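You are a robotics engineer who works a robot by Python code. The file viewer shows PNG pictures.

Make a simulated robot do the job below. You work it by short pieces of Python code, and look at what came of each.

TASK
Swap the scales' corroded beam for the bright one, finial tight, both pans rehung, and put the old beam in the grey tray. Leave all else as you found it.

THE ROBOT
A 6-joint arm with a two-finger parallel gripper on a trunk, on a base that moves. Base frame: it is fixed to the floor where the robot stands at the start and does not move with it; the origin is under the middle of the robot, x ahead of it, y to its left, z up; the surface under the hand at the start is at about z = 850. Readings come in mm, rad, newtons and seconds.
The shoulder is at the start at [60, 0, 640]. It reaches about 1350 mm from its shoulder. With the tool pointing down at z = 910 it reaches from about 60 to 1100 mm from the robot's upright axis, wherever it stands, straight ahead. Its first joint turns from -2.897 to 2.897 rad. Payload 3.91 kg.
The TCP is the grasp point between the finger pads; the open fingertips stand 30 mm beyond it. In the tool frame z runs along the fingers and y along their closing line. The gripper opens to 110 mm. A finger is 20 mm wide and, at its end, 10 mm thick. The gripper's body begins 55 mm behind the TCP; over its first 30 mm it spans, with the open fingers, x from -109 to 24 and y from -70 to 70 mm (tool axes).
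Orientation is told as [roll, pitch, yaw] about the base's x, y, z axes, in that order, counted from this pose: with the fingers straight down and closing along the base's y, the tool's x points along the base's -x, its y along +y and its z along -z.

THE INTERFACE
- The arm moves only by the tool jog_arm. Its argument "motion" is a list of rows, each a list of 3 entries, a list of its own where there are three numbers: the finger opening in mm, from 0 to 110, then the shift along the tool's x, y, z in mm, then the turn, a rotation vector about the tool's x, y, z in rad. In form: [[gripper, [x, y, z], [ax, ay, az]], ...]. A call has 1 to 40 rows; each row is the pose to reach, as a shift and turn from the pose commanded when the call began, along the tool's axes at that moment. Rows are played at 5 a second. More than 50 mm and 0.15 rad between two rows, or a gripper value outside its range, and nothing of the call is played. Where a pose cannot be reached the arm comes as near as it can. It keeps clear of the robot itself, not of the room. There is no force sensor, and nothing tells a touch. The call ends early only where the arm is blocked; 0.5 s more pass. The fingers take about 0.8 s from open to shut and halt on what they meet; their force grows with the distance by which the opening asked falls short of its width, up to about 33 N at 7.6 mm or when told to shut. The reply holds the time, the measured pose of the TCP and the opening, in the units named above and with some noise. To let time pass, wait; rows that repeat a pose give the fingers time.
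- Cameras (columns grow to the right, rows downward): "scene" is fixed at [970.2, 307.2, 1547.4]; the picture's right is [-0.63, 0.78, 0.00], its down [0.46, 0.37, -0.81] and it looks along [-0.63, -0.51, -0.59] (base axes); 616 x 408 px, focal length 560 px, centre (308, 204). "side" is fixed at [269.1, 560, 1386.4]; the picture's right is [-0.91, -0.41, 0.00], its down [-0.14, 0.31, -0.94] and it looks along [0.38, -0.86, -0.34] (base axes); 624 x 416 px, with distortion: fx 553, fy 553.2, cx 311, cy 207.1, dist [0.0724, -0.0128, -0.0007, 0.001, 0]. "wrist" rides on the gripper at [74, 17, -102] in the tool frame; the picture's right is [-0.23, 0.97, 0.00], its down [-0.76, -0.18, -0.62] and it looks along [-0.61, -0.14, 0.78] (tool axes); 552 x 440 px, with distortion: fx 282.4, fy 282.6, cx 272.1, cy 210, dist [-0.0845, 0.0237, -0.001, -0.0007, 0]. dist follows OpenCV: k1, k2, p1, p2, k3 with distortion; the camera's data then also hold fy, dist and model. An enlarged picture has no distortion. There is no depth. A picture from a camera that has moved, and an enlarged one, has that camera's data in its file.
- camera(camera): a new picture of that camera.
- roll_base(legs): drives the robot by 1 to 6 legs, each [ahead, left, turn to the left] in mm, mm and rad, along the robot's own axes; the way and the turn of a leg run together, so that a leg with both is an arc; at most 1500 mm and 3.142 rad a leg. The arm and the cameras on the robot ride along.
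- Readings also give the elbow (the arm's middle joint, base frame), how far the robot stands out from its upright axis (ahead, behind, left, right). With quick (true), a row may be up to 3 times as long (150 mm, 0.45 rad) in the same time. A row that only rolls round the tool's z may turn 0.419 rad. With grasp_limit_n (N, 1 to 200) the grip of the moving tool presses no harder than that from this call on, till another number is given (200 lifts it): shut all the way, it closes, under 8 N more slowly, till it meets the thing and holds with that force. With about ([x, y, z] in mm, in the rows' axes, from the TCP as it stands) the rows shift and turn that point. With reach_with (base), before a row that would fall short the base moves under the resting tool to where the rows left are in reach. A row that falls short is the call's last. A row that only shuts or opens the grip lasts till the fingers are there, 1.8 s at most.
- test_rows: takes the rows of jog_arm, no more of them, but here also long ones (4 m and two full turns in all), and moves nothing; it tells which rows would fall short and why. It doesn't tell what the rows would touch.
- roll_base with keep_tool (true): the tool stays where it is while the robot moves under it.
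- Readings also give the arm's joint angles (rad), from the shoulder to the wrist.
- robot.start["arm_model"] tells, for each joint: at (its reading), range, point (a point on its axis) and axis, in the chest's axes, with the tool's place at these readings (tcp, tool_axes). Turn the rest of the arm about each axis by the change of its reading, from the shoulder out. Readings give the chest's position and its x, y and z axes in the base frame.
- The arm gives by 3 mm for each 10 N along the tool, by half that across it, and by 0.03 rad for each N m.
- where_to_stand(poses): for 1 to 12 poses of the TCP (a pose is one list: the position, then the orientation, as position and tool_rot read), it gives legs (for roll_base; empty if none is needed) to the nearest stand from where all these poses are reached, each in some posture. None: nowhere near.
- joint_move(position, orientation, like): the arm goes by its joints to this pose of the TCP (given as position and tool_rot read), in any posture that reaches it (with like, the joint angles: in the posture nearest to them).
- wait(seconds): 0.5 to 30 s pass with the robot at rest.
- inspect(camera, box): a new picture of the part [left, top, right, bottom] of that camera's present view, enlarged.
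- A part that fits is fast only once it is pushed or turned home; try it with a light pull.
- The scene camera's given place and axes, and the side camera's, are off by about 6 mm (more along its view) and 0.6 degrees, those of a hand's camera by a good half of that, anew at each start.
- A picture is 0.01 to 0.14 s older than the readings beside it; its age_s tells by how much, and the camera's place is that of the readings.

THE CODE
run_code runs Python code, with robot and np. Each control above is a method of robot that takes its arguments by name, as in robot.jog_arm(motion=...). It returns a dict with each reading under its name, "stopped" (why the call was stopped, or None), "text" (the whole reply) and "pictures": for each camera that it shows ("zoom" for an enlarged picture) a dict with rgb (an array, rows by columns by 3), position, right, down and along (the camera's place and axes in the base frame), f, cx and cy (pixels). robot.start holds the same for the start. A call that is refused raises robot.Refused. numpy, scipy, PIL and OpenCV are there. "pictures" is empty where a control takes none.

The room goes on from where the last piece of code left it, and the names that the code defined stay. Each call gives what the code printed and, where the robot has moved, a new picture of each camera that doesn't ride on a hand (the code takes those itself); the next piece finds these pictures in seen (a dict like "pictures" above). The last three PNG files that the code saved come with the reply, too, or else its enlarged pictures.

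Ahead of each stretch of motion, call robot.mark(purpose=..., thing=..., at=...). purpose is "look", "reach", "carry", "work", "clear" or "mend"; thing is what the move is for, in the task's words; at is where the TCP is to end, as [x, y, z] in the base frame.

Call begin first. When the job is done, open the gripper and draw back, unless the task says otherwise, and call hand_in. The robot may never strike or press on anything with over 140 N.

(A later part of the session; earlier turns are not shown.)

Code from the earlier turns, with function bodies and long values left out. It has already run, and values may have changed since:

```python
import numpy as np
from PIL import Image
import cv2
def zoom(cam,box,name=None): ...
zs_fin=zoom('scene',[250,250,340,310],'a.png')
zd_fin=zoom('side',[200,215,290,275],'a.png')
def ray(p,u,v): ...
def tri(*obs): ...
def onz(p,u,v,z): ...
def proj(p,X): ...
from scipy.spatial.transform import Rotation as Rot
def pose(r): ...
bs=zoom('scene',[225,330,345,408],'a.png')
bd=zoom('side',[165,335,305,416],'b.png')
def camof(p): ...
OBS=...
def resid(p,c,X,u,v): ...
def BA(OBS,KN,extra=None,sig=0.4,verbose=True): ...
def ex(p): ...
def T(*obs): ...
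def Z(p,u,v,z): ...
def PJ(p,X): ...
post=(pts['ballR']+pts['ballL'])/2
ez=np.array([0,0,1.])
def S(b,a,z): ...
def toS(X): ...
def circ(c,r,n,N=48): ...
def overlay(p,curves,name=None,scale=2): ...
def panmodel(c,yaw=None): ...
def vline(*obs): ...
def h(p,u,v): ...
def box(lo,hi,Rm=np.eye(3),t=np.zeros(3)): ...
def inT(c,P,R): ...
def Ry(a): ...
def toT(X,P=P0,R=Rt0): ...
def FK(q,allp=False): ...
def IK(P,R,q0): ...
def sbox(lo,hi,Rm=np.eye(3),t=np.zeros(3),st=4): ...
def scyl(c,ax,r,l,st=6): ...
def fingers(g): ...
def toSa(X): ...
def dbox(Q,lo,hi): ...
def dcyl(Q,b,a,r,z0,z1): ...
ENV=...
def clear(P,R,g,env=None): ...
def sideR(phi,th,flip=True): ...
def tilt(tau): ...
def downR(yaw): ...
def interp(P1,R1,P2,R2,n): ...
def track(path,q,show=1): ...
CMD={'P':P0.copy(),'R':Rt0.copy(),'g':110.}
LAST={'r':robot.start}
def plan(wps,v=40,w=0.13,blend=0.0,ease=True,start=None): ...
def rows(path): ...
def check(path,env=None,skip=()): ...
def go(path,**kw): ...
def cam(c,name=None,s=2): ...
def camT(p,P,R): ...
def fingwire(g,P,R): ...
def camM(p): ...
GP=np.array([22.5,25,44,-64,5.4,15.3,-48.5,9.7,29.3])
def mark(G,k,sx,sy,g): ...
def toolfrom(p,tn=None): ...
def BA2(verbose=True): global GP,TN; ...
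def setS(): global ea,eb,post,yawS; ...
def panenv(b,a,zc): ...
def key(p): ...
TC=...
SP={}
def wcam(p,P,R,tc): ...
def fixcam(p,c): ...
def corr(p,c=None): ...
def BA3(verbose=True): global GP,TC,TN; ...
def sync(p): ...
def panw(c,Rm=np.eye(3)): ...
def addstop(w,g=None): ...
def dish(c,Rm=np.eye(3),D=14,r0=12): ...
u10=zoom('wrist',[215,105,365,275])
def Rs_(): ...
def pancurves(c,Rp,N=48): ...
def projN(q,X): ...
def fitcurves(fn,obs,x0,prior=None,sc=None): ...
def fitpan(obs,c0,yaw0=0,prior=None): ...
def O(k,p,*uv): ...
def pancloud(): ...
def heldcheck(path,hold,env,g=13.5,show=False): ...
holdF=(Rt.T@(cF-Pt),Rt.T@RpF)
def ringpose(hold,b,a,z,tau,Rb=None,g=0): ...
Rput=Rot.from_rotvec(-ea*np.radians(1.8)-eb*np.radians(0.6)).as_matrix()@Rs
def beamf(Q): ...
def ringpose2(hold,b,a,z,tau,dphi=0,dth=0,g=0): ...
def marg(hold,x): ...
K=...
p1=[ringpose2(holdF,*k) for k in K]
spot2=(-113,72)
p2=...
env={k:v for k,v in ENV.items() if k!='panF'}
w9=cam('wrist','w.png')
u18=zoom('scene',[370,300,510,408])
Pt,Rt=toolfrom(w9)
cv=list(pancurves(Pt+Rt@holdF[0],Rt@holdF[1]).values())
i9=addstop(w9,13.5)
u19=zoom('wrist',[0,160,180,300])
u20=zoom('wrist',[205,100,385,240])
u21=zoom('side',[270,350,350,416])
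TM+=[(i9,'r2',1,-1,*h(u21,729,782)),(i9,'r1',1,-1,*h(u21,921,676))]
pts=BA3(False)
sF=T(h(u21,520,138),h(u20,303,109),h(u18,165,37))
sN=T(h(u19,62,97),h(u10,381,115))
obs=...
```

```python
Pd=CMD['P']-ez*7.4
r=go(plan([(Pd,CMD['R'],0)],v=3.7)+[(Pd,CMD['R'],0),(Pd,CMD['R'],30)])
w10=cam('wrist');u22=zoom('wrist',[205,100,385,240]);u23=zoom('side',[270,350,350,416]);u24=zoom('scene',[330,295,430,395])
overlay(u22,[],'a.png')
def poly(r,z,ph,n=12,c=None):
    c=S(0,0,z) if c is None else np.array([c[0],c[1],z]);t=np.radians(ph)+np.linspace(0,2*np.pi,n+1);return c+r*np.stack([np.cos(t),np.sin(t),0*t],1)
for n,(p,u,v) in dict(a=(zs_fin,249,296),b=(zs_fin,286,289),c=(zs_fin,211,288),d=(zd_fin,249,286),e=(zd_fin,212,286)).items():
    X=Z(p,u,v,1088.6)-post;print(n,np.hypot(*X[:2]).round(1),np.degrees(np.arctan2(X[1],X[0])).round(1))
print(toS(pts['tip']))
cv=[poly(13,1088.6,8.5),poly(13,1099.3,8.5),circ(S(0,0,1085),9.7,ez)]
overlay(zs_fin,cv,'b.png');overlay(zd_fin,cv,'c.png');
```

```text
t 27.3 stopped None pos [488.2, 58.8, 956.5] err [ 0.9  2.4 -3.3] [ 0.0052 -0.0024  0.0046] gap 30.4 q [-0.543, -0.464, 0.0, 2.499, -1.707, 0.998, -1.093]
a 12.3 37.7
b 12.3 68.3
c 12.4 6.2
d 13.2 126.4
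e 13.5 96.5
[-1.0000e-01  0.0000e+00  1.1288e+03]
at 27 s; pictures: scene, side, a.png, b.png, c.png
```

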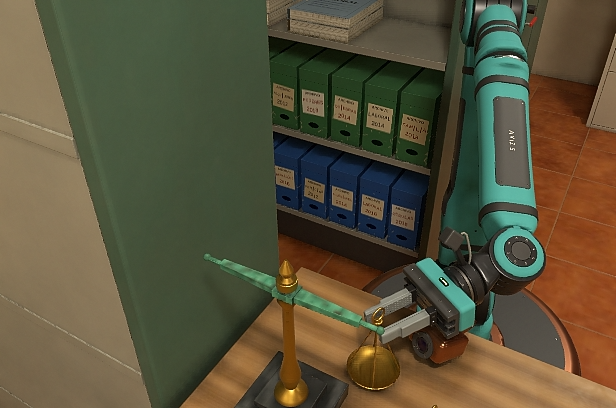

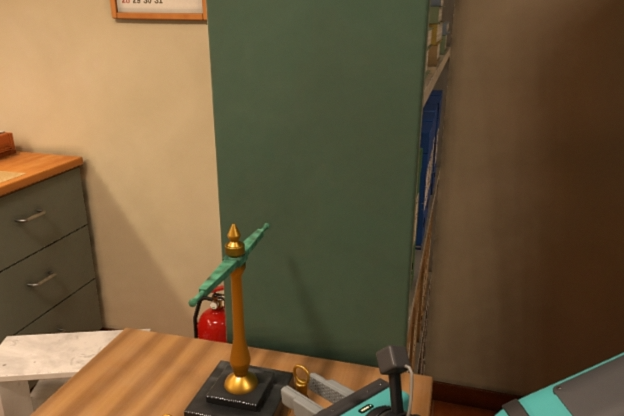

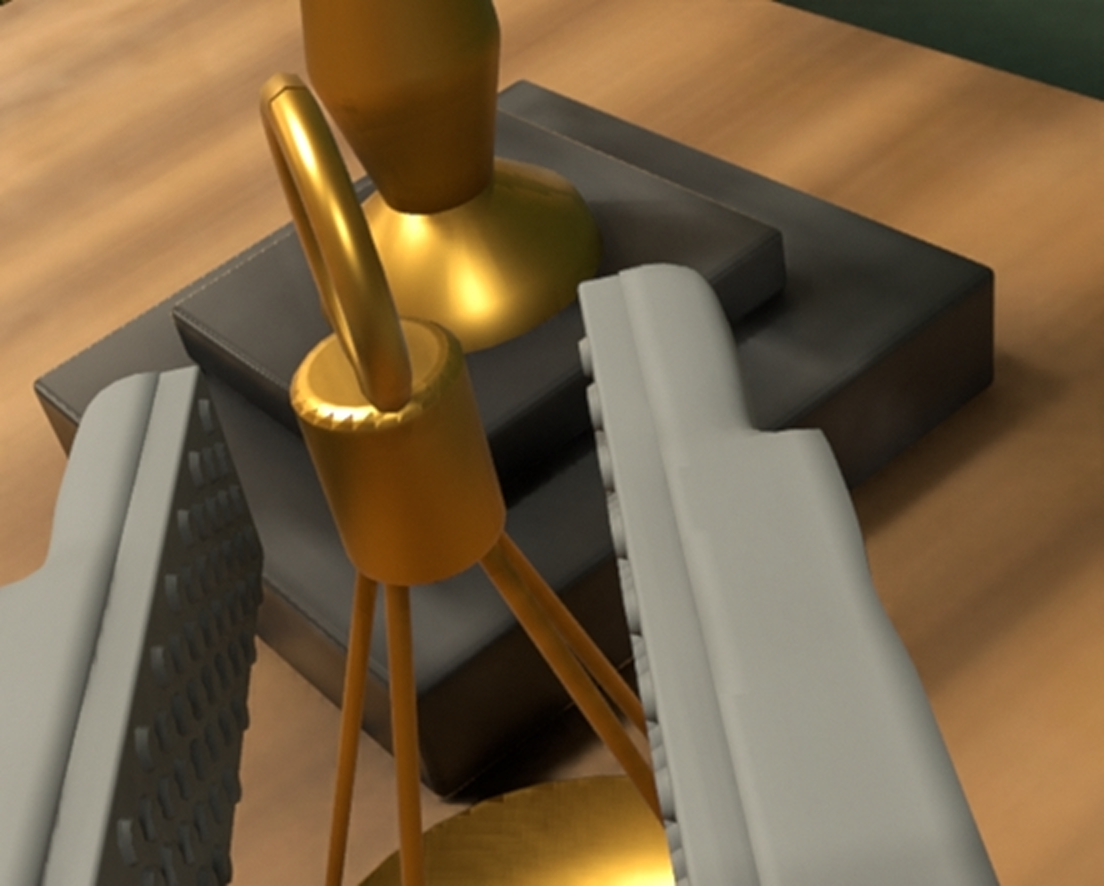

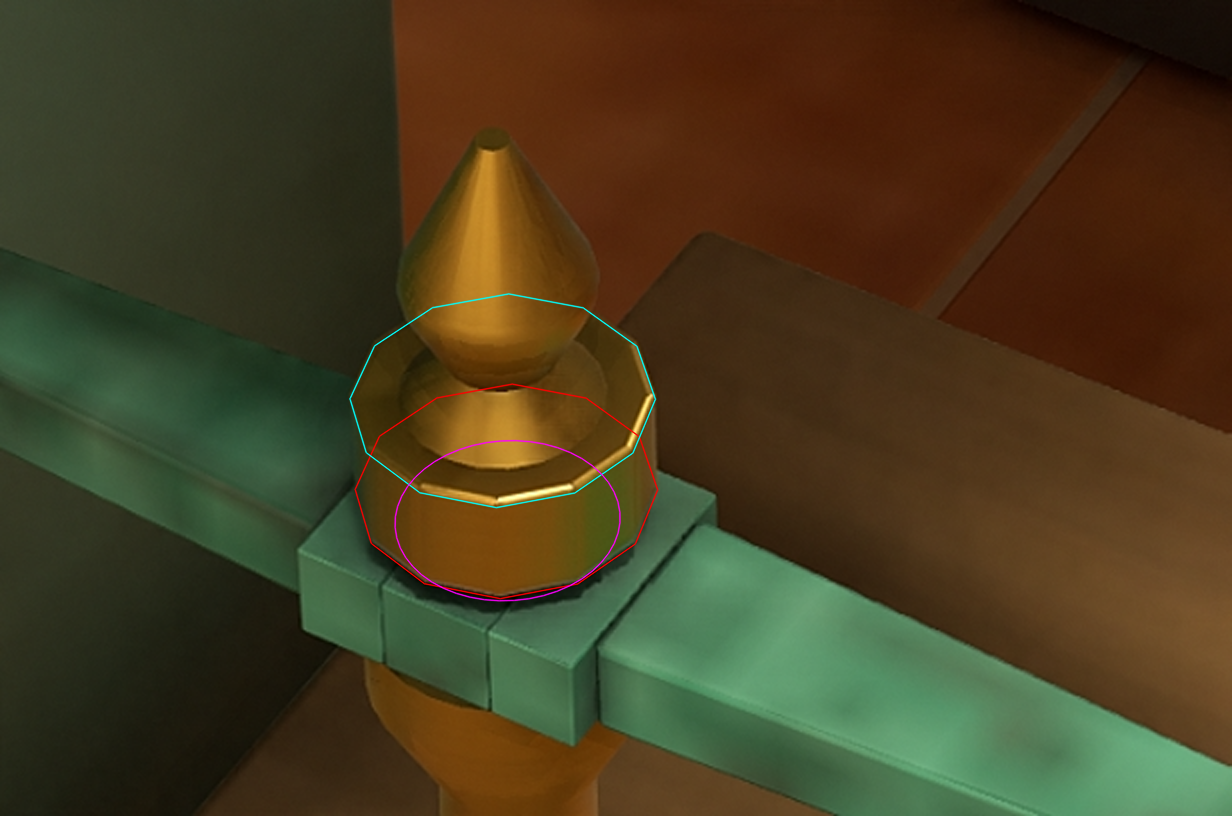

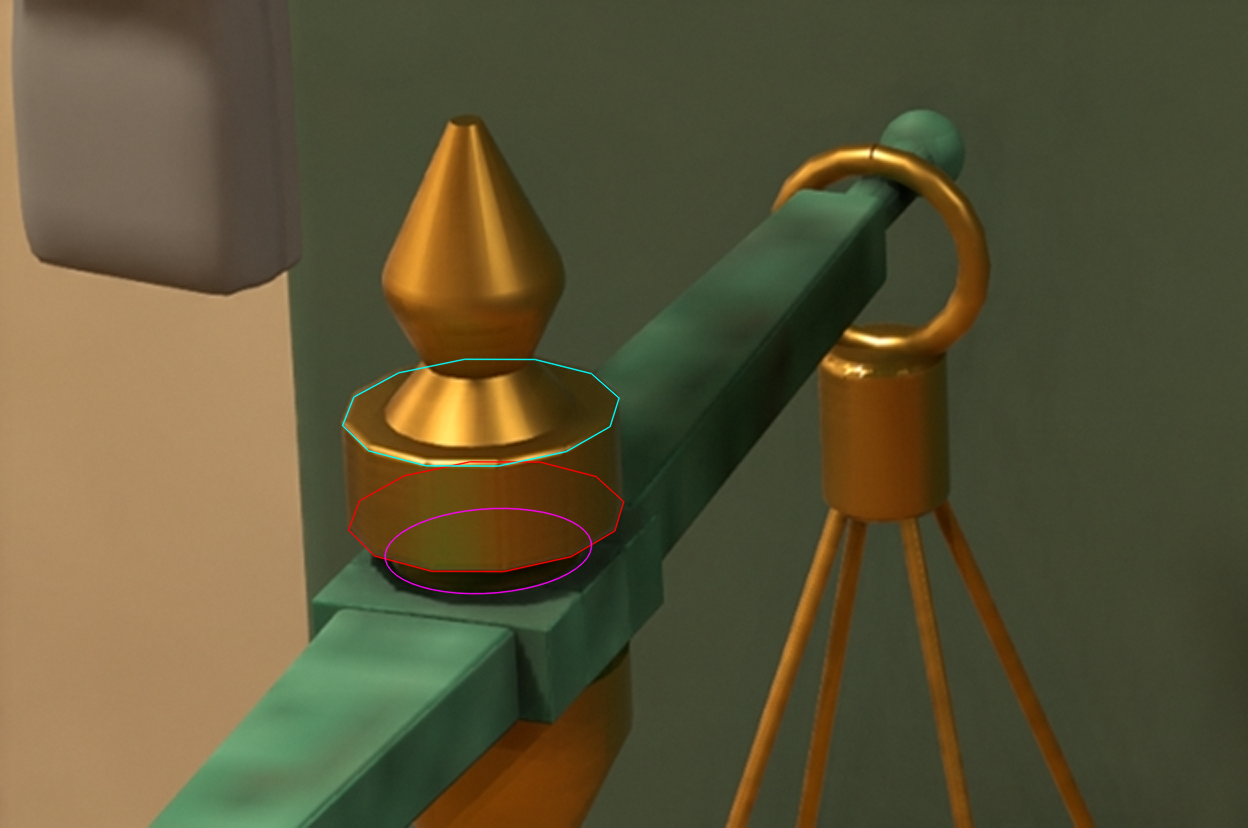

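```python
CMD['P']=CMD['P']+np.array([-0.8,0.3,0.6])-np.array([-1.3,-0.2,2.3])
sF2=T(h(u22,285,88),(u23,260,84)) if False else None
ENV['panN']=panenv(-0.5,191.4,974.5);ENV['panF']=panenv(-112,75,974.5)
def jpath(Pw,Rw,qs,g):
    """orientation from joint-space blend, position from given function"""
    pass
FIN=S(0,0,1118.0);Y0=-157.5
q_now=np.array(LAST['r']['joint angles'])
A=CMD['P']+ez*50-CMD['R'][:,2]*8;qA=IK(A,CMD['R'],q_now)
B=S(0,0,1172);qB=IK(B,downR(Y0),np.array([0,0,0,1.43,0,1.7,2.75]));print(qA.round(2),qB.round(2))
wps=[(A,CMD['R'],32)]
for t in np.linspace(0,1,21)[1:]:
    s=min(1,t/0.85);q=qA+(qB-qA)*s;q[6]=qA[6]+(qB[6]-qA[6])*t
    R=Rot.from_matrix(FK(q)[1]).as_matrix() if t<1 else downR(Y0)
    hz=1-(1-min(1,t/0.6))**2;hx=t*t*(3-2*t)
    P=A+(B-A)*hx;P[2]=A[2]+(B[2]+6*np.sin(np.pi*t)-A[2])*hz
    wps.append((P,R,32+12*t))
wps.append((S(0,0,1150),downR(Y0),44))
path=plan(wps,v=30,w=0.138,blend=0.7);check(path)
for P,R,g in path[::3]: print(toS(P),list(clear(P,R,g).items())[:2])
print(robot.test_rows(motion=rows(path))['text'])
```

```text
[-0.56 -0.51  0.    2.42 -1.62  1.01 -1.24] [ 0.01 -0.01  0.    1.4   0.    1.75  2.74]
rows 42 joint margin 0.09 max dq 0.14 q end [ 0.01 -0.02  0.    1.45  0.    1.71  2.74] clear [('fing-panF', 5.4), ('fing-post', 13.0), ('copper-table', 28.0), ('fing-beam', 35.4), ('copper-panF', 37.7)]
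[-133.6   86.9  974.3] [('fing-panF', 5.4), ('copper-table', 28.0)]
[-137.1   89.4 1030.9] [('fing-panF', 30.5), ('copper-panF', 64.7)]
[-133.2   86.8 1064.2] [('fing-panF', 52.4), ('copper-panF', 79.5)]
[-126.    82.1 1093.8] [('fing-panF', 72.1), ('fing-beam', 81.3)]
[-116.2   75.8 1119.5] [('copper-beam', 74.6), ('fing-beam', 86.0)]
[-104.2   67.9 1140.8] [('copper-beam', 79.0), ('fing-post', 79.6)]
[ -90.5   59.  1157.6] [('fing-beam', 72.0), ('fing-post', 75.0)]
[ -75.6   49.3 1169.5] [('fing-post', 58.9), ('fing-beam', 66.0)]
[ -60.1   39.2 1176.2] [('fing-post', 39.2), ('fing-beam', 63.0)]
[ -44.7   29.1 1177.6] [('fing-post', 24.8), ('fing-beam', 59.7)]
[ -29.9   19.5 1176.8] [('fing-post', 18.4), ('fing-beam', 61.3)]
[ -16.9   11.  1175.8] [('fing-post', 16.0), ('fing-beam', 61.4)]
[  -6.4    4.2 1174.3] [('fing-post', 15.1), ('fing-beam', 59.7)]
[-5.0000e-01  3.0000e-01  1.1725e+03] [('fing-post', 17.6), ('fing-beam', 57.9)]
Traceback (most recent call last):
  File "code44", line 22, in <module>
    print(robot.test_rows(motion=rows(path))['text'])
          ~~~~~~~~~~~~~~~^^^^^^^^^^^^^^^^^^^
Refused: the rows must be a list of 1 to 40 entries
at 27 s; pictures: none, as the robot has not moved
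```

```python
path=plan(wps[:-1]+[(S(0,0,1160),downR(Y0),44)],v=40,w=0.146,blend=0.5);check(path)
def steps(path):
    Q=[(CMD['P'],CMD['R'])]+[(p[0],p[1]) for p in path]
    return max(np.linalg.norm(Q[i+1][0]-Q[i][0]) for i in range(len(path))),max(Rot.from_matrix(Q[i][1].T@Q[i+1][1]).magnitude() for i in range(len(path)))
print(steps(path))
def rows(path):
    out=[];prev=np.zeros(3)
    for P,R,g in path:
        v=Rot.from_matrix(CMD['R'].T@R).as_rotvec();n=np.linalg.norm(v)
        if n>1e-6:
            c=[v*(1+2*np.pi*k/n) for k in(-1,0,1)];v=min(c,key=lambda x:np.linalg.norm(x-prev))
        prev=v;out.append([round(float(np.clip(g,0,110)),2),(CMD['R'].T@(P-CMD['P'])).round(3).tolist(),v.round(5).tolist()])
    return out
t=robot.test_rows(motion=rows(path))['text'];print(t)
if 'every row' in t and len(path)<=40:
    robot.mark(purpose='reach',thing='finial',at=FIN.round(0).tolist())
    r=go(path)
    w11=cam('wrist','w.png');print(toolfrom(w11)[0]-CMD['P']);print(r['text'])
```

```text
rows 39 joint margin 0.1 max dq 0.14 q end [ 0.01 -0.01  0.    1.42  0.    1.73  2.74] clear [('fing-panF', 6.2), ('fing-post', 13.0), ('copper-table', 33.4), ('copper-panF', 40.4), ('fing-beam', 45.4)]
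(np.float64(31.659204432236336), 0.145367919561273)
every row is in reach
t 35.8 stopped None pos [631.4, -7.2, 1158.2] err [ 0.9  0.9 -1.8] [-0.0008  0.0018 -0.0011] gap 43.9 q [0.012, -0.019, 0.0, 1.431, -0.002, 1.728, 2.738]
[ 2.76136635 -0.08359871 -0.37968251]
time_s: 35.8
position: [631.4, -7.2, 1158.2]
tool_rot: [0.0, -0.002, -2.75]
finger_gap: 43.9
joint angles: [0.012, -0.019, 0.0, 1.431, -0.002, 1.728, 2.738]
elbow: [95.0, 0.7, 1236.2]
joints allow a turn about the tool's z of: [0.175, -5.585]
robot x, y, heading: [-0.2, -2.5, 0.0]
stands out: [730.0, 305.0, 305.0, 305.0]
chest position: [61.4, -0.8, 638.8]
chest axes: [[1.0, 0.0, -0.0029], [0.0, 1.0, 0.0], [0.0029, 0.0, 1.0]]
at 36 s; pictures: scene, side, w.png
```

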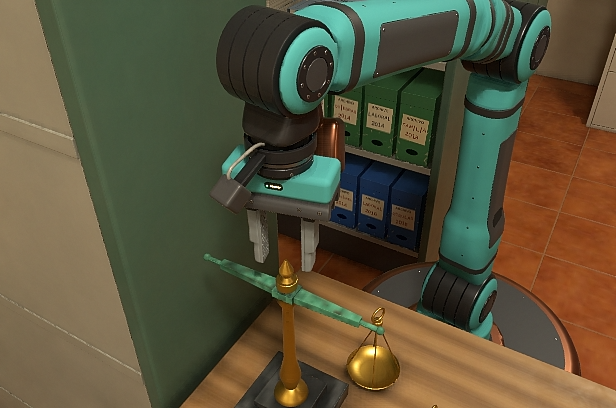

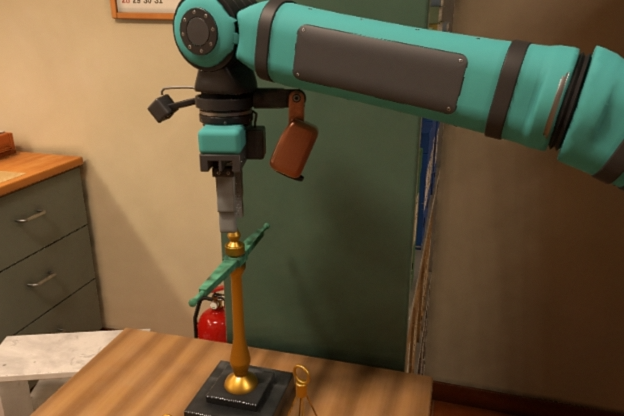

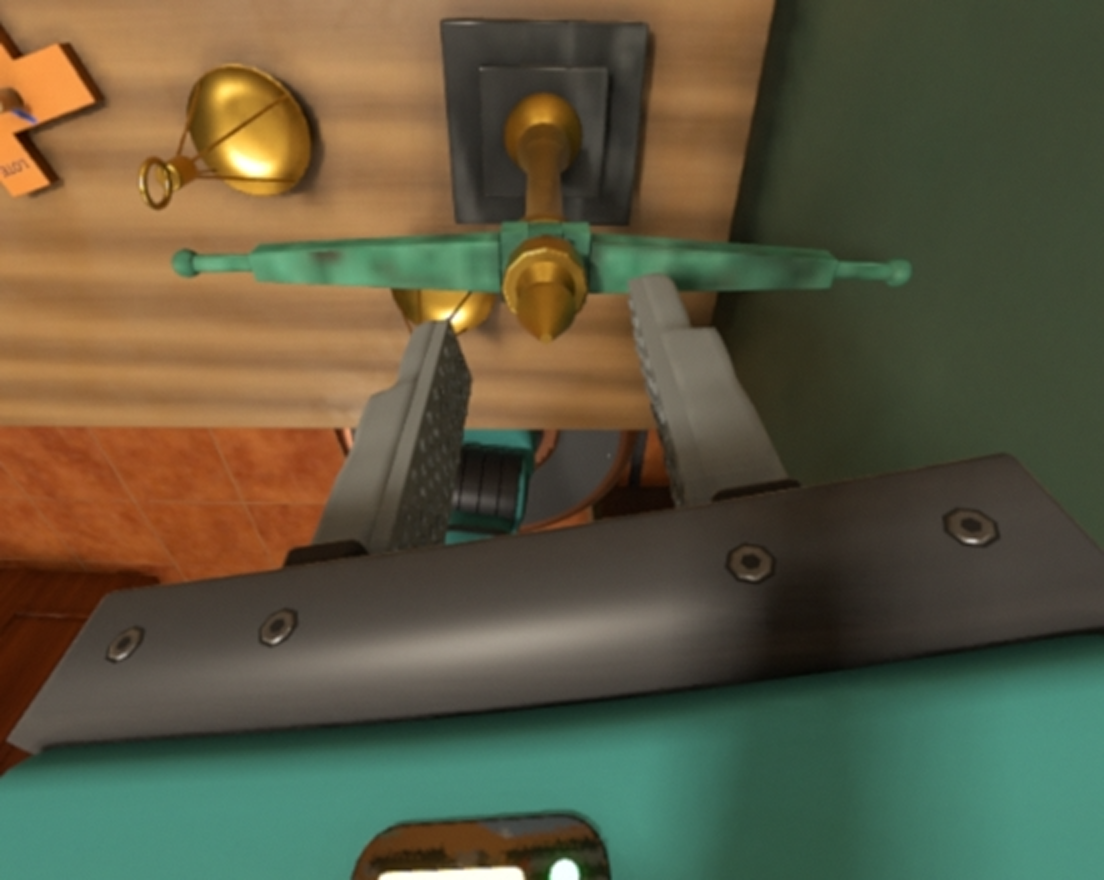

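```python
i11=addstop(w11,44.)
x1=zoom('wrist',[225,95,325,180],'a.png');x2=zoom('wrist',[70,70,170,150],'b.png');x3=zoom('wrist',[385,100,475,170],'c.png')
x4=zoom('scene',[235,170,355,300]);x5=zoom('side',[180,140,290,270])
print(PJ(x1,pts['tip']),PJ(x2,pts['ballR']),PJ(x3,pts['ballL']))
```

```text
[257.1162111  391.58260255] [136.90680209 339.05348476] [371.45357023 231.56007208]
at 36 s; pictures: a.png, b.png, c.png
```

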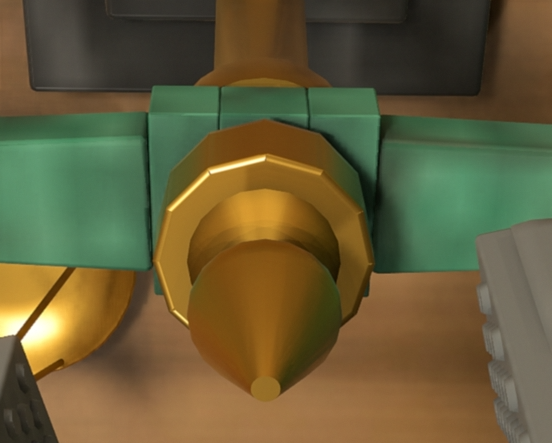

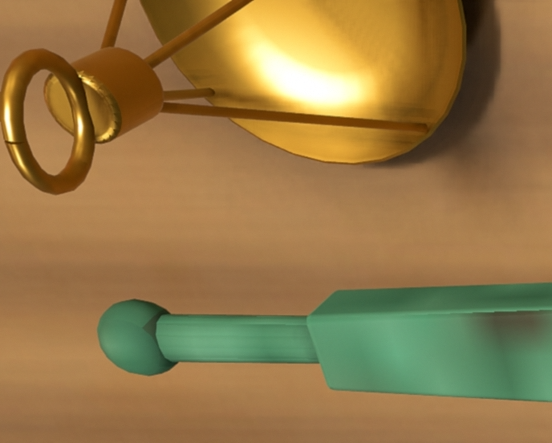

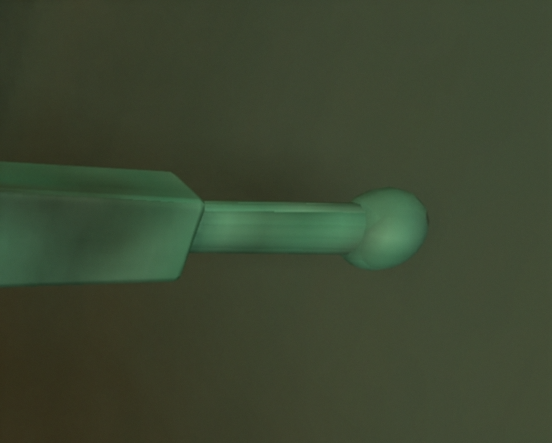

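```python
Pt,Rt=toolfrom(w11)
mk=[Pt+Rt@mark(GP,k,sx,sy,44) for k in('r1','r2','f') for sx in(1,-1) for sy in(1,-1)]
overlay(x4,mk,'a.png');overlay(x5,mk,'b.png');
```

```text
at 36 s; pictures: a.png, b.png
```

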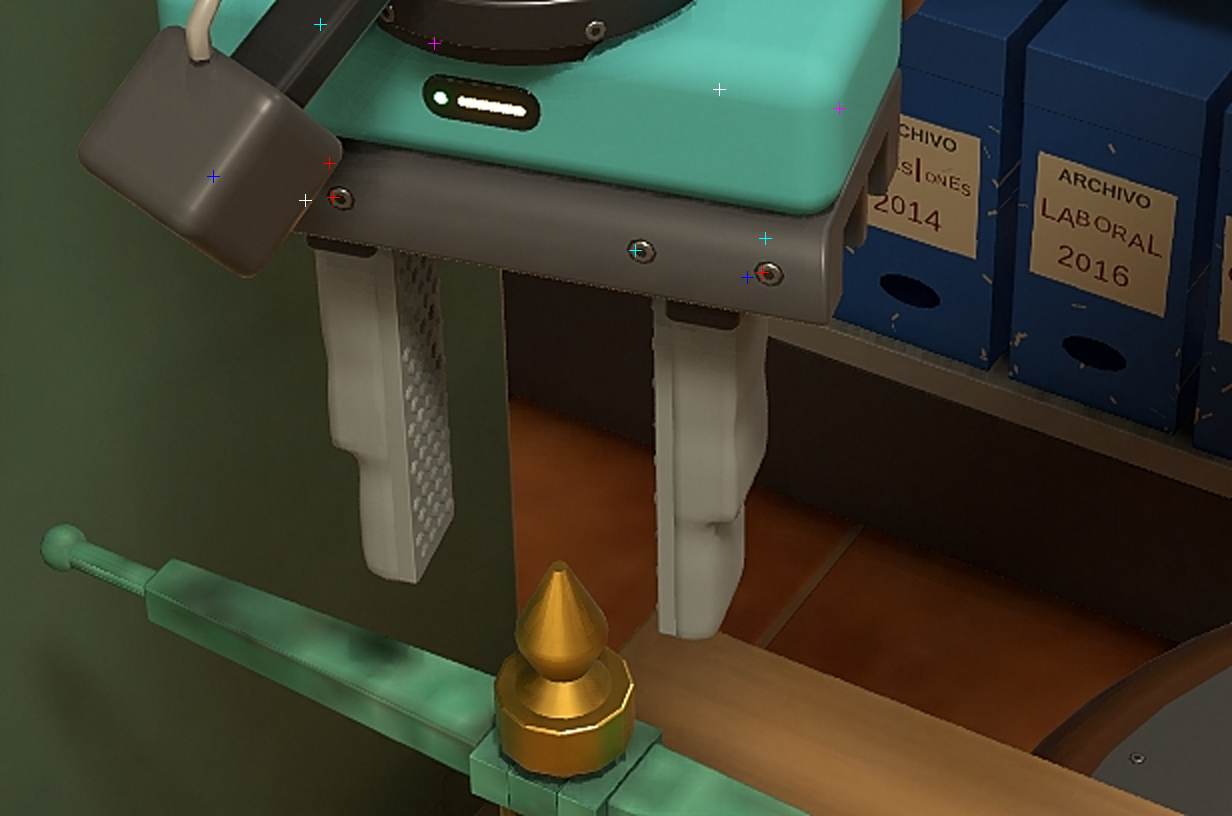

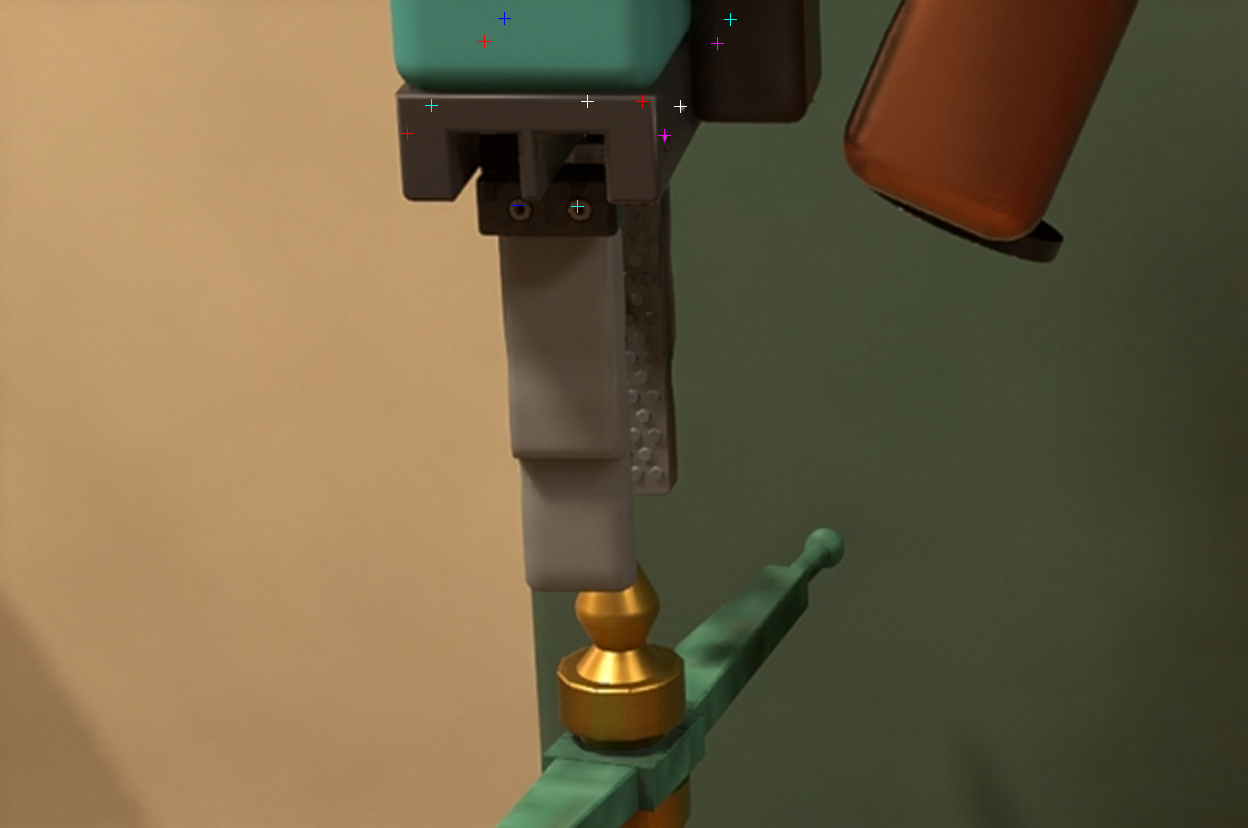

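```python
OBS['tip'].append((x1,265,389));OBS['ballR'].append((x2,138,337));OBS['ballL'].append((x3,386,229))
TM+=[(i11,'r1',1,1,*h(x4,341,198)),(i11,'r1',1,-1,*h(x4,641,251)),(i11,'r2',1,-1,*h(x4,768,274)),(i11,'f',1,-1,*h(x5,520,209)),(i11,'f',-1,-1,*h(x5,580,209))]
pts=BA3(False);setS();print(pts['tip'],SP[key(w11)][0]-CMD['P'],Rot.from_matrix(SP[key(w11)][1]@CMD['R'].T).as_rotvec())
sync(w11)
AXF=np.array([*((post[:2]+pts['tip'][:2])/2),0.])
def FP(z): return AXF+ez*z
path=plan([(FP(1118),downR(Y0),36)],v=18)+[(FP(1118),downR(Y0),0)]
r=go(path,grasp_limit_n=200)
x6=zoom('wrist',[215,140,345,260],'a.png')
robot.mark(purpose='work',thing='finial',at=FP(1118).round(0).tolist())
r=go([(FP(1118),downR(Y0+a),0) for a in (6,15,26,37.5)])
x7=zoom('wrist',[215,140,345,260],'b.png');x8=zoom('side',[180,200,290,290],'c.png')
```

```text
post [ 630.5   -8.1 1079.8] yaw 8.54
[ 630.43066197   -8.08891438 1128.71466118] [ 1.86786555  0.56761288 -1.1216245 ] [-0.00066462  0.00038326 -0.00133371]
sync shift [ 1.9  0.6 -1.1]
t 37.5 stopped None pos [628.5, -8.3, 1118.0] err [-2.  -0.2  0. ] [ 0.0024 -0.0033 -0.0031] gap 24.7 q [0.016, -0.038, 0.0, 1.527, 0.002, 1.649, 2.735]
t 38.9 stopped None pos [628.8, -8.6, 1118.1] err [-1.7 -0.5  0.1] [ 0.0031 -0.0006  0.0014] gap 24.7 q [0.016, -0.038, 0.0, 1.525, 0.002, 1.651, 2.079]
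at 39 s; pictures: scene, side, a.png, b.png, c.png
```

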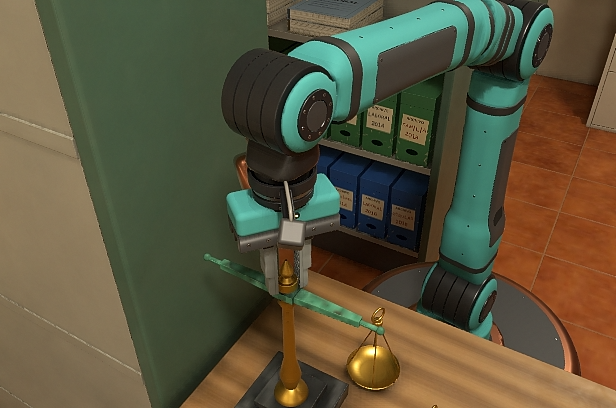

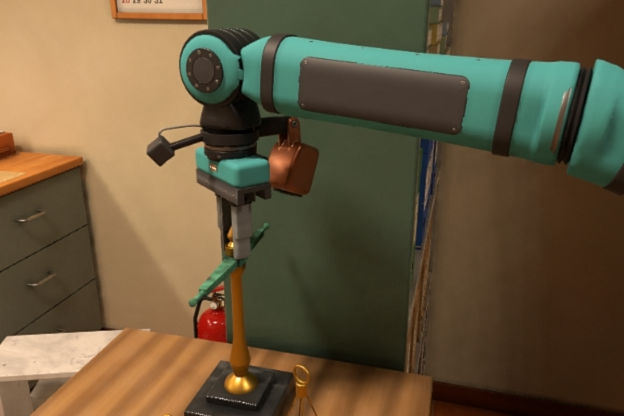

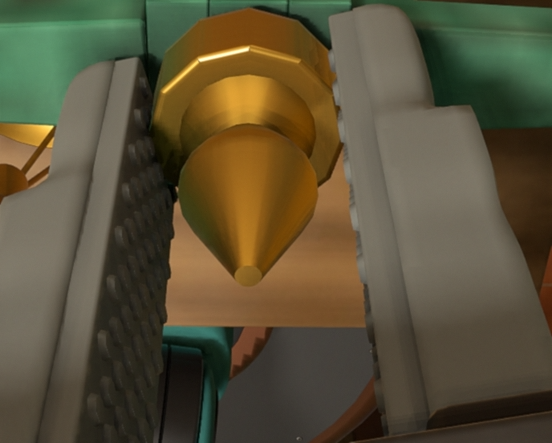

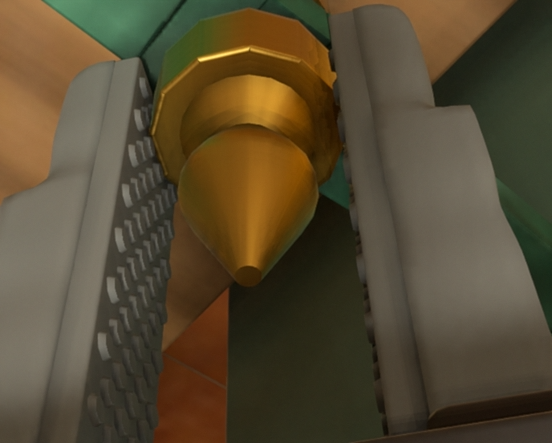

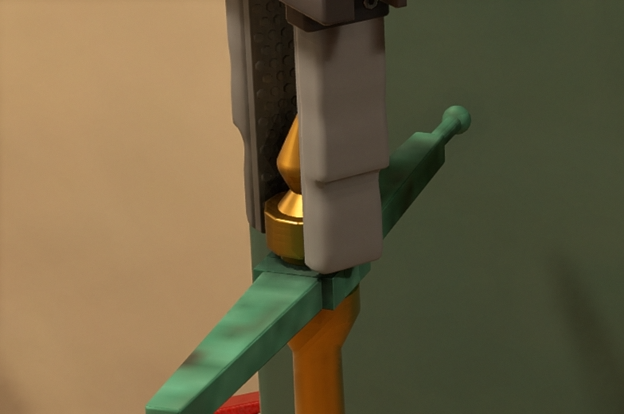

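```python
def toolray(p,u,v):
    q=wcam(p,np.zeros(3),np.eye(3),TC);return ray(q,u,v)
def toolpt(p,u,v,z=None,y=None,x=None):
    o,d=toolray(p,u,v);i,val=(2,z) if z is not None else ((1,y) if y is not None else (0,x))
    return (o+d*(val-o[i])/d[i]).round(2)
for z in (-11.5,-10.7,-10): print(toolpt(x6,247.5,275,z=z),toolpt(x7,248.5,275.5,z=z))
print(toolpt(x7,248.5,275.5,y=0))
print(toolfrom(x6)[0]-AXF,toolfrom(x7)[0]-AXF)
x9=zoom('scene',[240,215,340,315])
Pt,Rt=pose(LAST['r'])
overlay(x9,fingwire(24.7,Pt,Rt)+[pts['tip']]+[Pt+Rt@mark(GP,k,1,sy,25) for k in('r1','r2') for sy in(1,-1)],'a.png');overlay(x8,fingwire(24.7,Pt,Rt)+[pts['ballL']],'b.png');
```

```text
[  2.06   0.26 -11.5 ] [  1.97   0.34 -11.5 ]
[  1.42   0.11 -10.7 ] [  1.33   0.2  -10.7 ]
[  0.86  -0.02 -10.  ] [  0.77   0.07 -10.  ]
[ 0.45  0.   -9.6 ]
[-9.85316400e-01  1.33438771e-01  1.11852463e+03] [-2.69266671e-01 -1.55059080e+00  1.11877428e+03]
at 39 s; pictures: a.png, b.png
```

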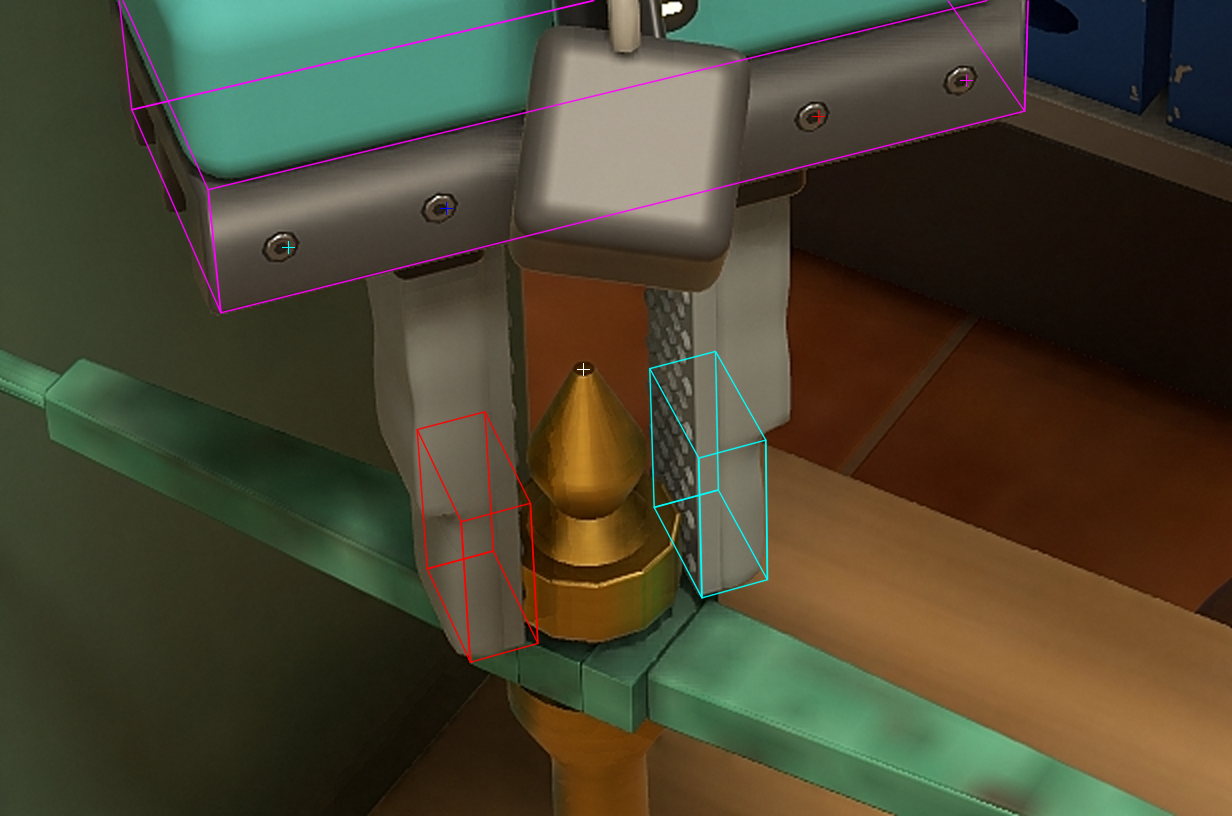

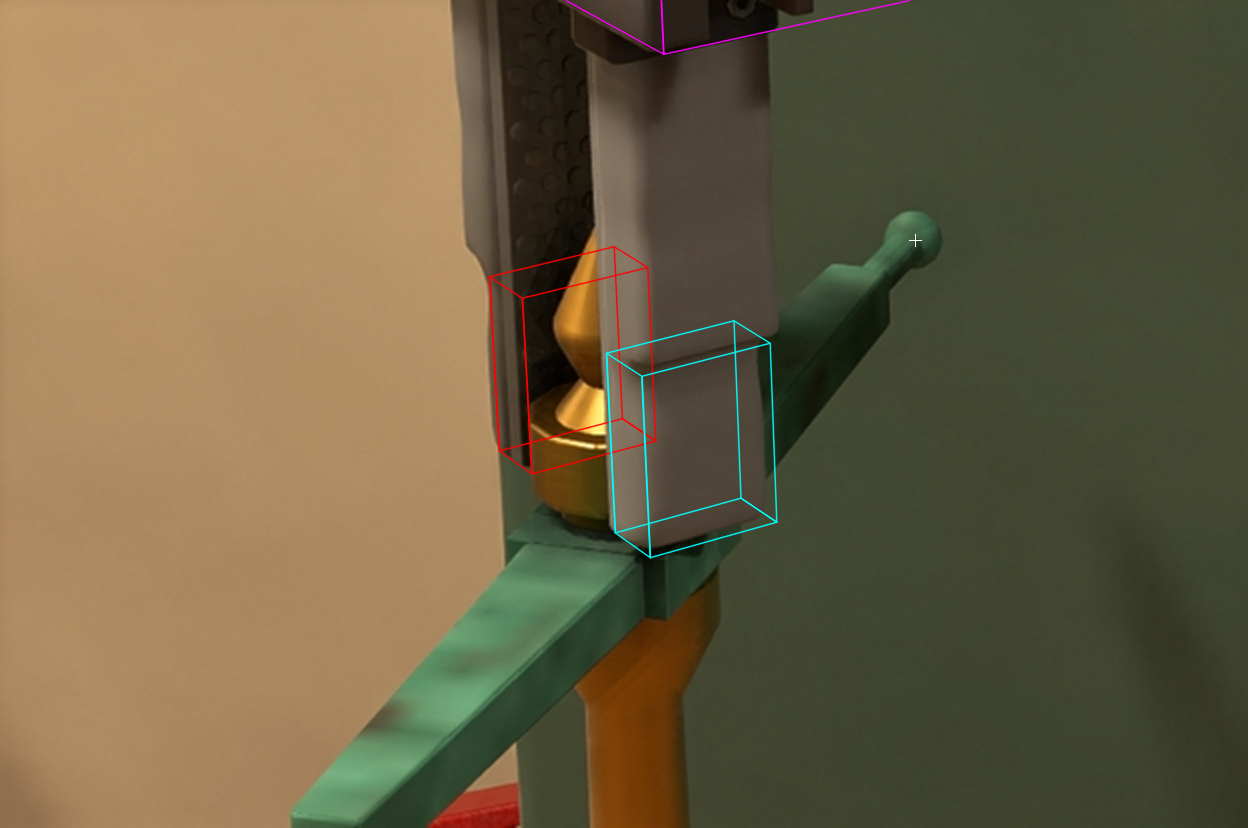

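```python
def stroke(y0,y1,rise,e=(0,0,0),g=0,step=23):
    e=np.array(e,float);c=CMD['P']+downR(y0)@e;n=int(np.ceil(abs(y1-y0)/step+1))
    wt=np.ones(n);wt[0]=0.55;wt[-1]=0.45;ts=np.cumsum(wt)/wt.sum()
    return [(c-downR(y0+(y1-y0)*t)@e+ez*rise*t,downR(y0+(y1-y0)*t),g) for t in ts]
path=stroke(-120,165,2.0,(1,0,0));check([(P,R,25) for P,R,g in path],{k:ENV[k] for k in('wall','beam')})
try:
    print(robot.test_rows(motion=rows(path))['text'])
    r=go(path)
except robot.Refused as ex_: print('refused',ex_)
x10=zoom('wrist',[215,140,345,260],'a.png');x11=zoom('side',[200,215,290,275],'b.png');x12=zoom('scene',[250,250,340,310],'c.png')
```

```text
rows 14 joint margin 0.11 max dq 0.38 q end [ 0.01 -0.03  0.    1.51  0.    1.66 -2.89] clear [('fing-beam', 3.5), ('copper-wall', 34.4), ('cam-wall', 55.2), ('copper-beam', 58.4), ('wrist-wall', 81.3)]
every row is in reach
t 42.3 stopped None pos [628.1, -8.7, 1119.3] err [-1.9 -1.7 -0.7] [ 0.0019 -0.0005 -0.0018] gap 24.7 q [0.014, -0.04, 0.0, 1.525, 0.002, 1.651, -2.892]
at 42 s; pictures: scene, side, a.png, b.png, c.png
```

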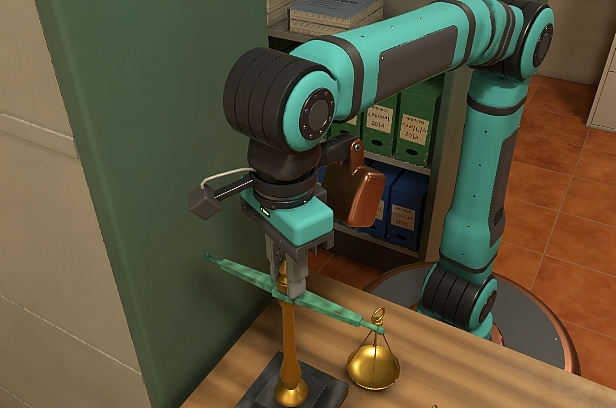

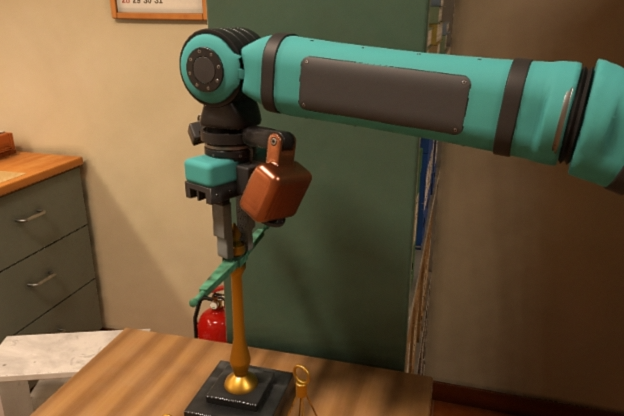

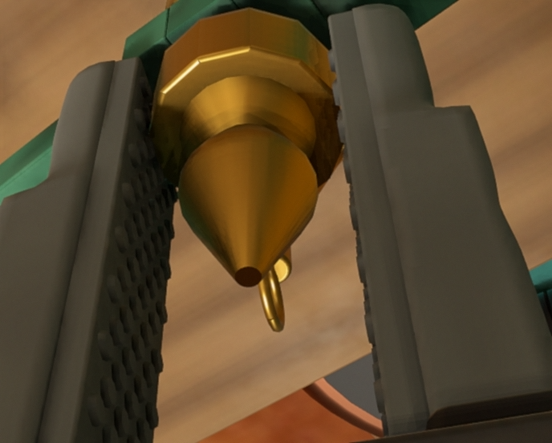

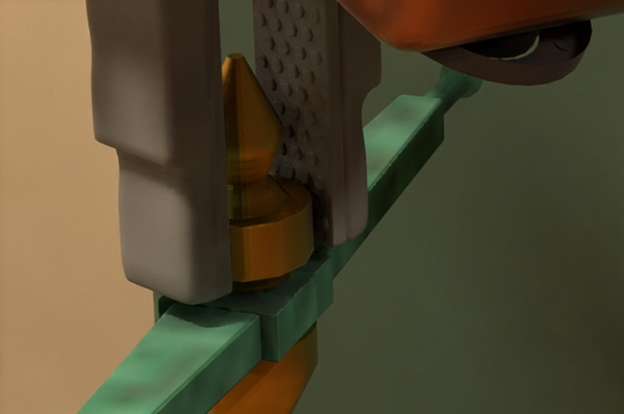

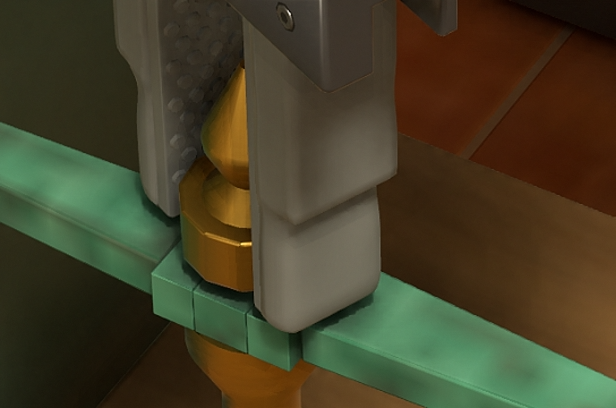

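```python
def shift(a,b,roi):
    l,t,r_,b_=roi;A=cv2.cvtColor(a['rgb'],cv2.COLOR_RGB2GRAY).astype(np.float32);B=cv2.cvtColor(b['rgb'],cv2.COLOR_RGB2GRAY).astype(np.float32)
    gA=cv2.magnitude(cv2.Sobel(cv2.GaussianBlur(A,(0,0),1.2),cv2.CV_32F,1,0),cv2.Sobel(cv2.GaussianBlur(A,(0,0),1.2),cv2.CV_32F,0,1));gB=cv2.magnitude(cv2.Sobel(cv2.GaussianBlur(B,(0,0),1.2),cv2.CV_32F,1,0),cv2.Sobel(cv2.GaussianBlur(B,(0,0),1.2),cv2.CV_32F,0,1))
    m=25;pad=cv2.copyMakeBorder(gB,m,m,m,m,cv2.BORDER_REPLICATE)
    res=cv2.matchTemplate(pad[t:b_+2*m,l:r_+2*m],gA[t:b_,l:r_],cv2.TM_CCOEFF_NORMED);j,i=np.unravel_index(res.argmax(),res.shape)
    def sub(a,b,c): return 0.5*(a-c)/(a-2*b+c)
    try: return round(i-m+sub(*res[j,i-1:i+2]),1),round(j-m+sub(*res[j-1:j+2,i]),1),round(float(res.max()),2)
    except Exception: return i-m,j-m,float(res.max())
def footshift():
    a=zoom('scene',[225,330,345,408]);b=zoom('side',[165,335,305,416])
    print('scene corner',shift(bs,a,(220,90,296,180)),'bell',shift(bs,a,(240,250,440,405)),'side corner',shift(bd,b,(520,185,600,300)),'upper',shift(bd,b,(370,320,450,395)))
    return a,b
a_,b_=footshift()
Image.fromarray(np.vstack([bs['rgb'],a_['rgb']])).save('a.png')
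```

```text
scene corner (np.float64(0.4), np.float64(0.4), 0.96) bell (np.float64(0.7), np.float64(-0.2), 0.99) side corner (np.float64(-18.3), np.float64(-3.1), 0.63) upper (np.float64(-0.4), np.float64(0.1), 0.99)
at 42 s; pictures: a.png
```

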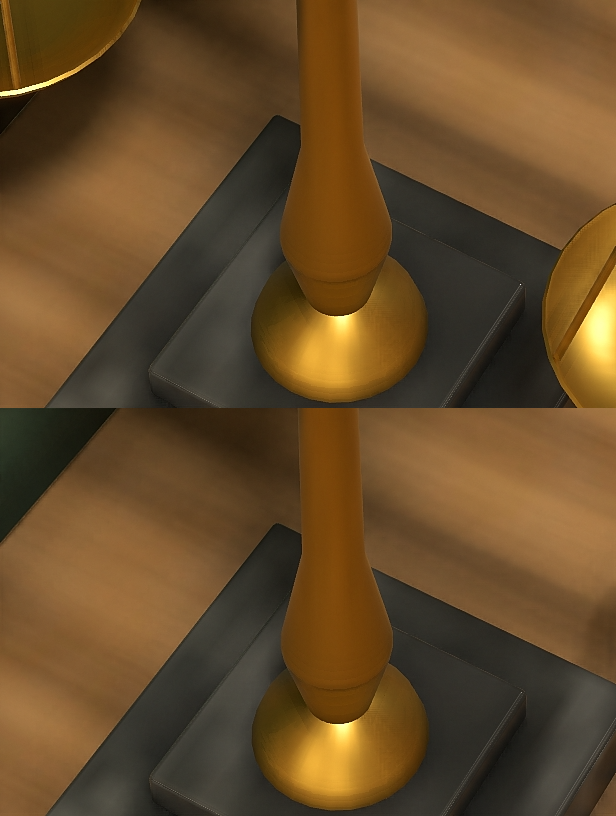

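```python
CMD['P']=CMD['P']+[-1.3,-0.6,0]
def rewind(y0,y1,z,g=36):
    P=CMD['P'].copy();T_=FP(z);n=int(np.ceil(abs(y1-y0)/23.5+1));wt=np.ones(n);wt[0]=0.55;wt[-1]=0.45;ts=np.cumsum(wt)/wt.sum()
    return [(P,downR(y0),g)]+[(P+(T_-P)*t,downR(y0+(y1-y0)*t),g) for t in ts]
path=rewind(165,-165,1119)
r=go(path)
x13=zoom('wrist',[215,140,345,260],'a.png');x14=zoom('side',[200,215,290,275],'b.png');x15=zoom('scene',[250,250,340,310],'c.png')
print(toolfrom(x13)[0]-AXF)
```

```text
t 46.5 stopped None pos [629.5, -7.9, 1119.3] err [-1.   0.2  0.3] [-0.0019 -0.0005 -0.0012] gap 35.5 q [0.014, -0.037, 0.0, 1.522, -0.003, 1.653, 2.866]
[-5.39306503e-01  1.13781909e+00  1.12058055e+03]
at 46 s; pictures: scene, side, a.png, b.png, c.png
```

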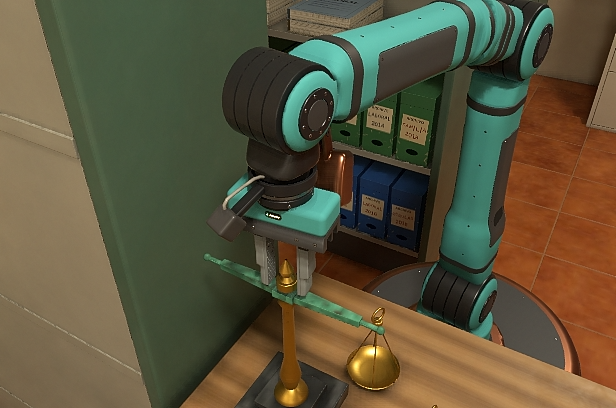

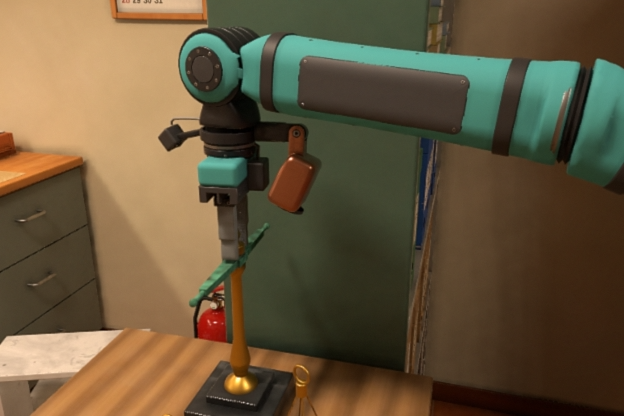

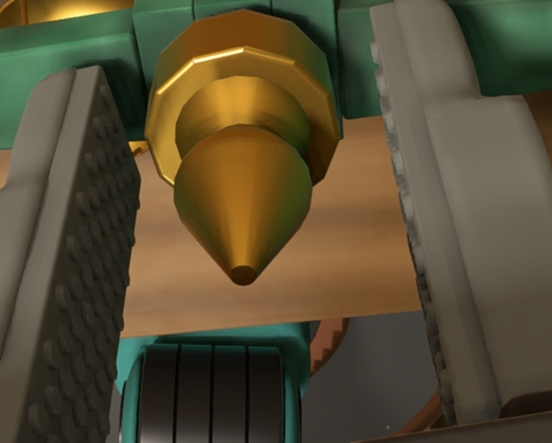

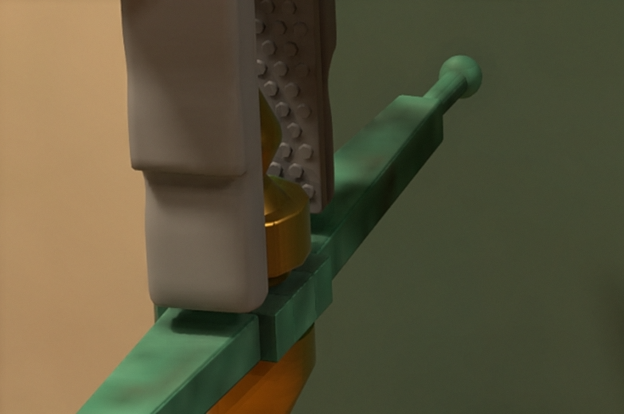

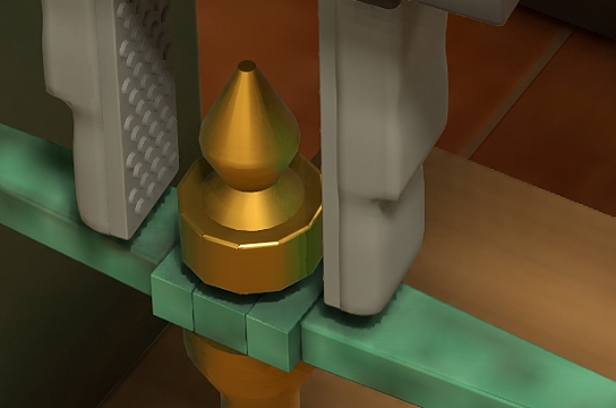

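```python
e=np.array([0.7,-0.5,0]);Pc=CMD['P']+downR(-165)@e
CMD0=dict(CMD)
p0=[(Pc,downR(-165),33),(Pc,downR(-165),0)]
CMD['P']=Pc;p1=stroke(-165,165,1.9);CMD['P']=CMD0['P']
r=go(p0+p1)
x16=zoom('wrist',[215,140,345,260],'a.png');x17=zoom('side',[200,215,290,275],'b.png');x18=zoom('scene',[250,250,340,310],'c.png')
print(toolfrom(x16)[0]-AXF)
```

```text
t 51.1 stopped None pos [630.3, -8.1, 1120.8] err [-0.7 -0.7 -0.1] [-0.0002  0.0032  0.0062] gap 24.5 q [0.014, -0.033, 0.0, 1.517, 0.0, 1.66, -2.899]
[ 1.18827725e+00 -3.94185043e-01  1.12146348e+03]
at 51 s; pictures: scene, side, a.png, b.png, c.png
```

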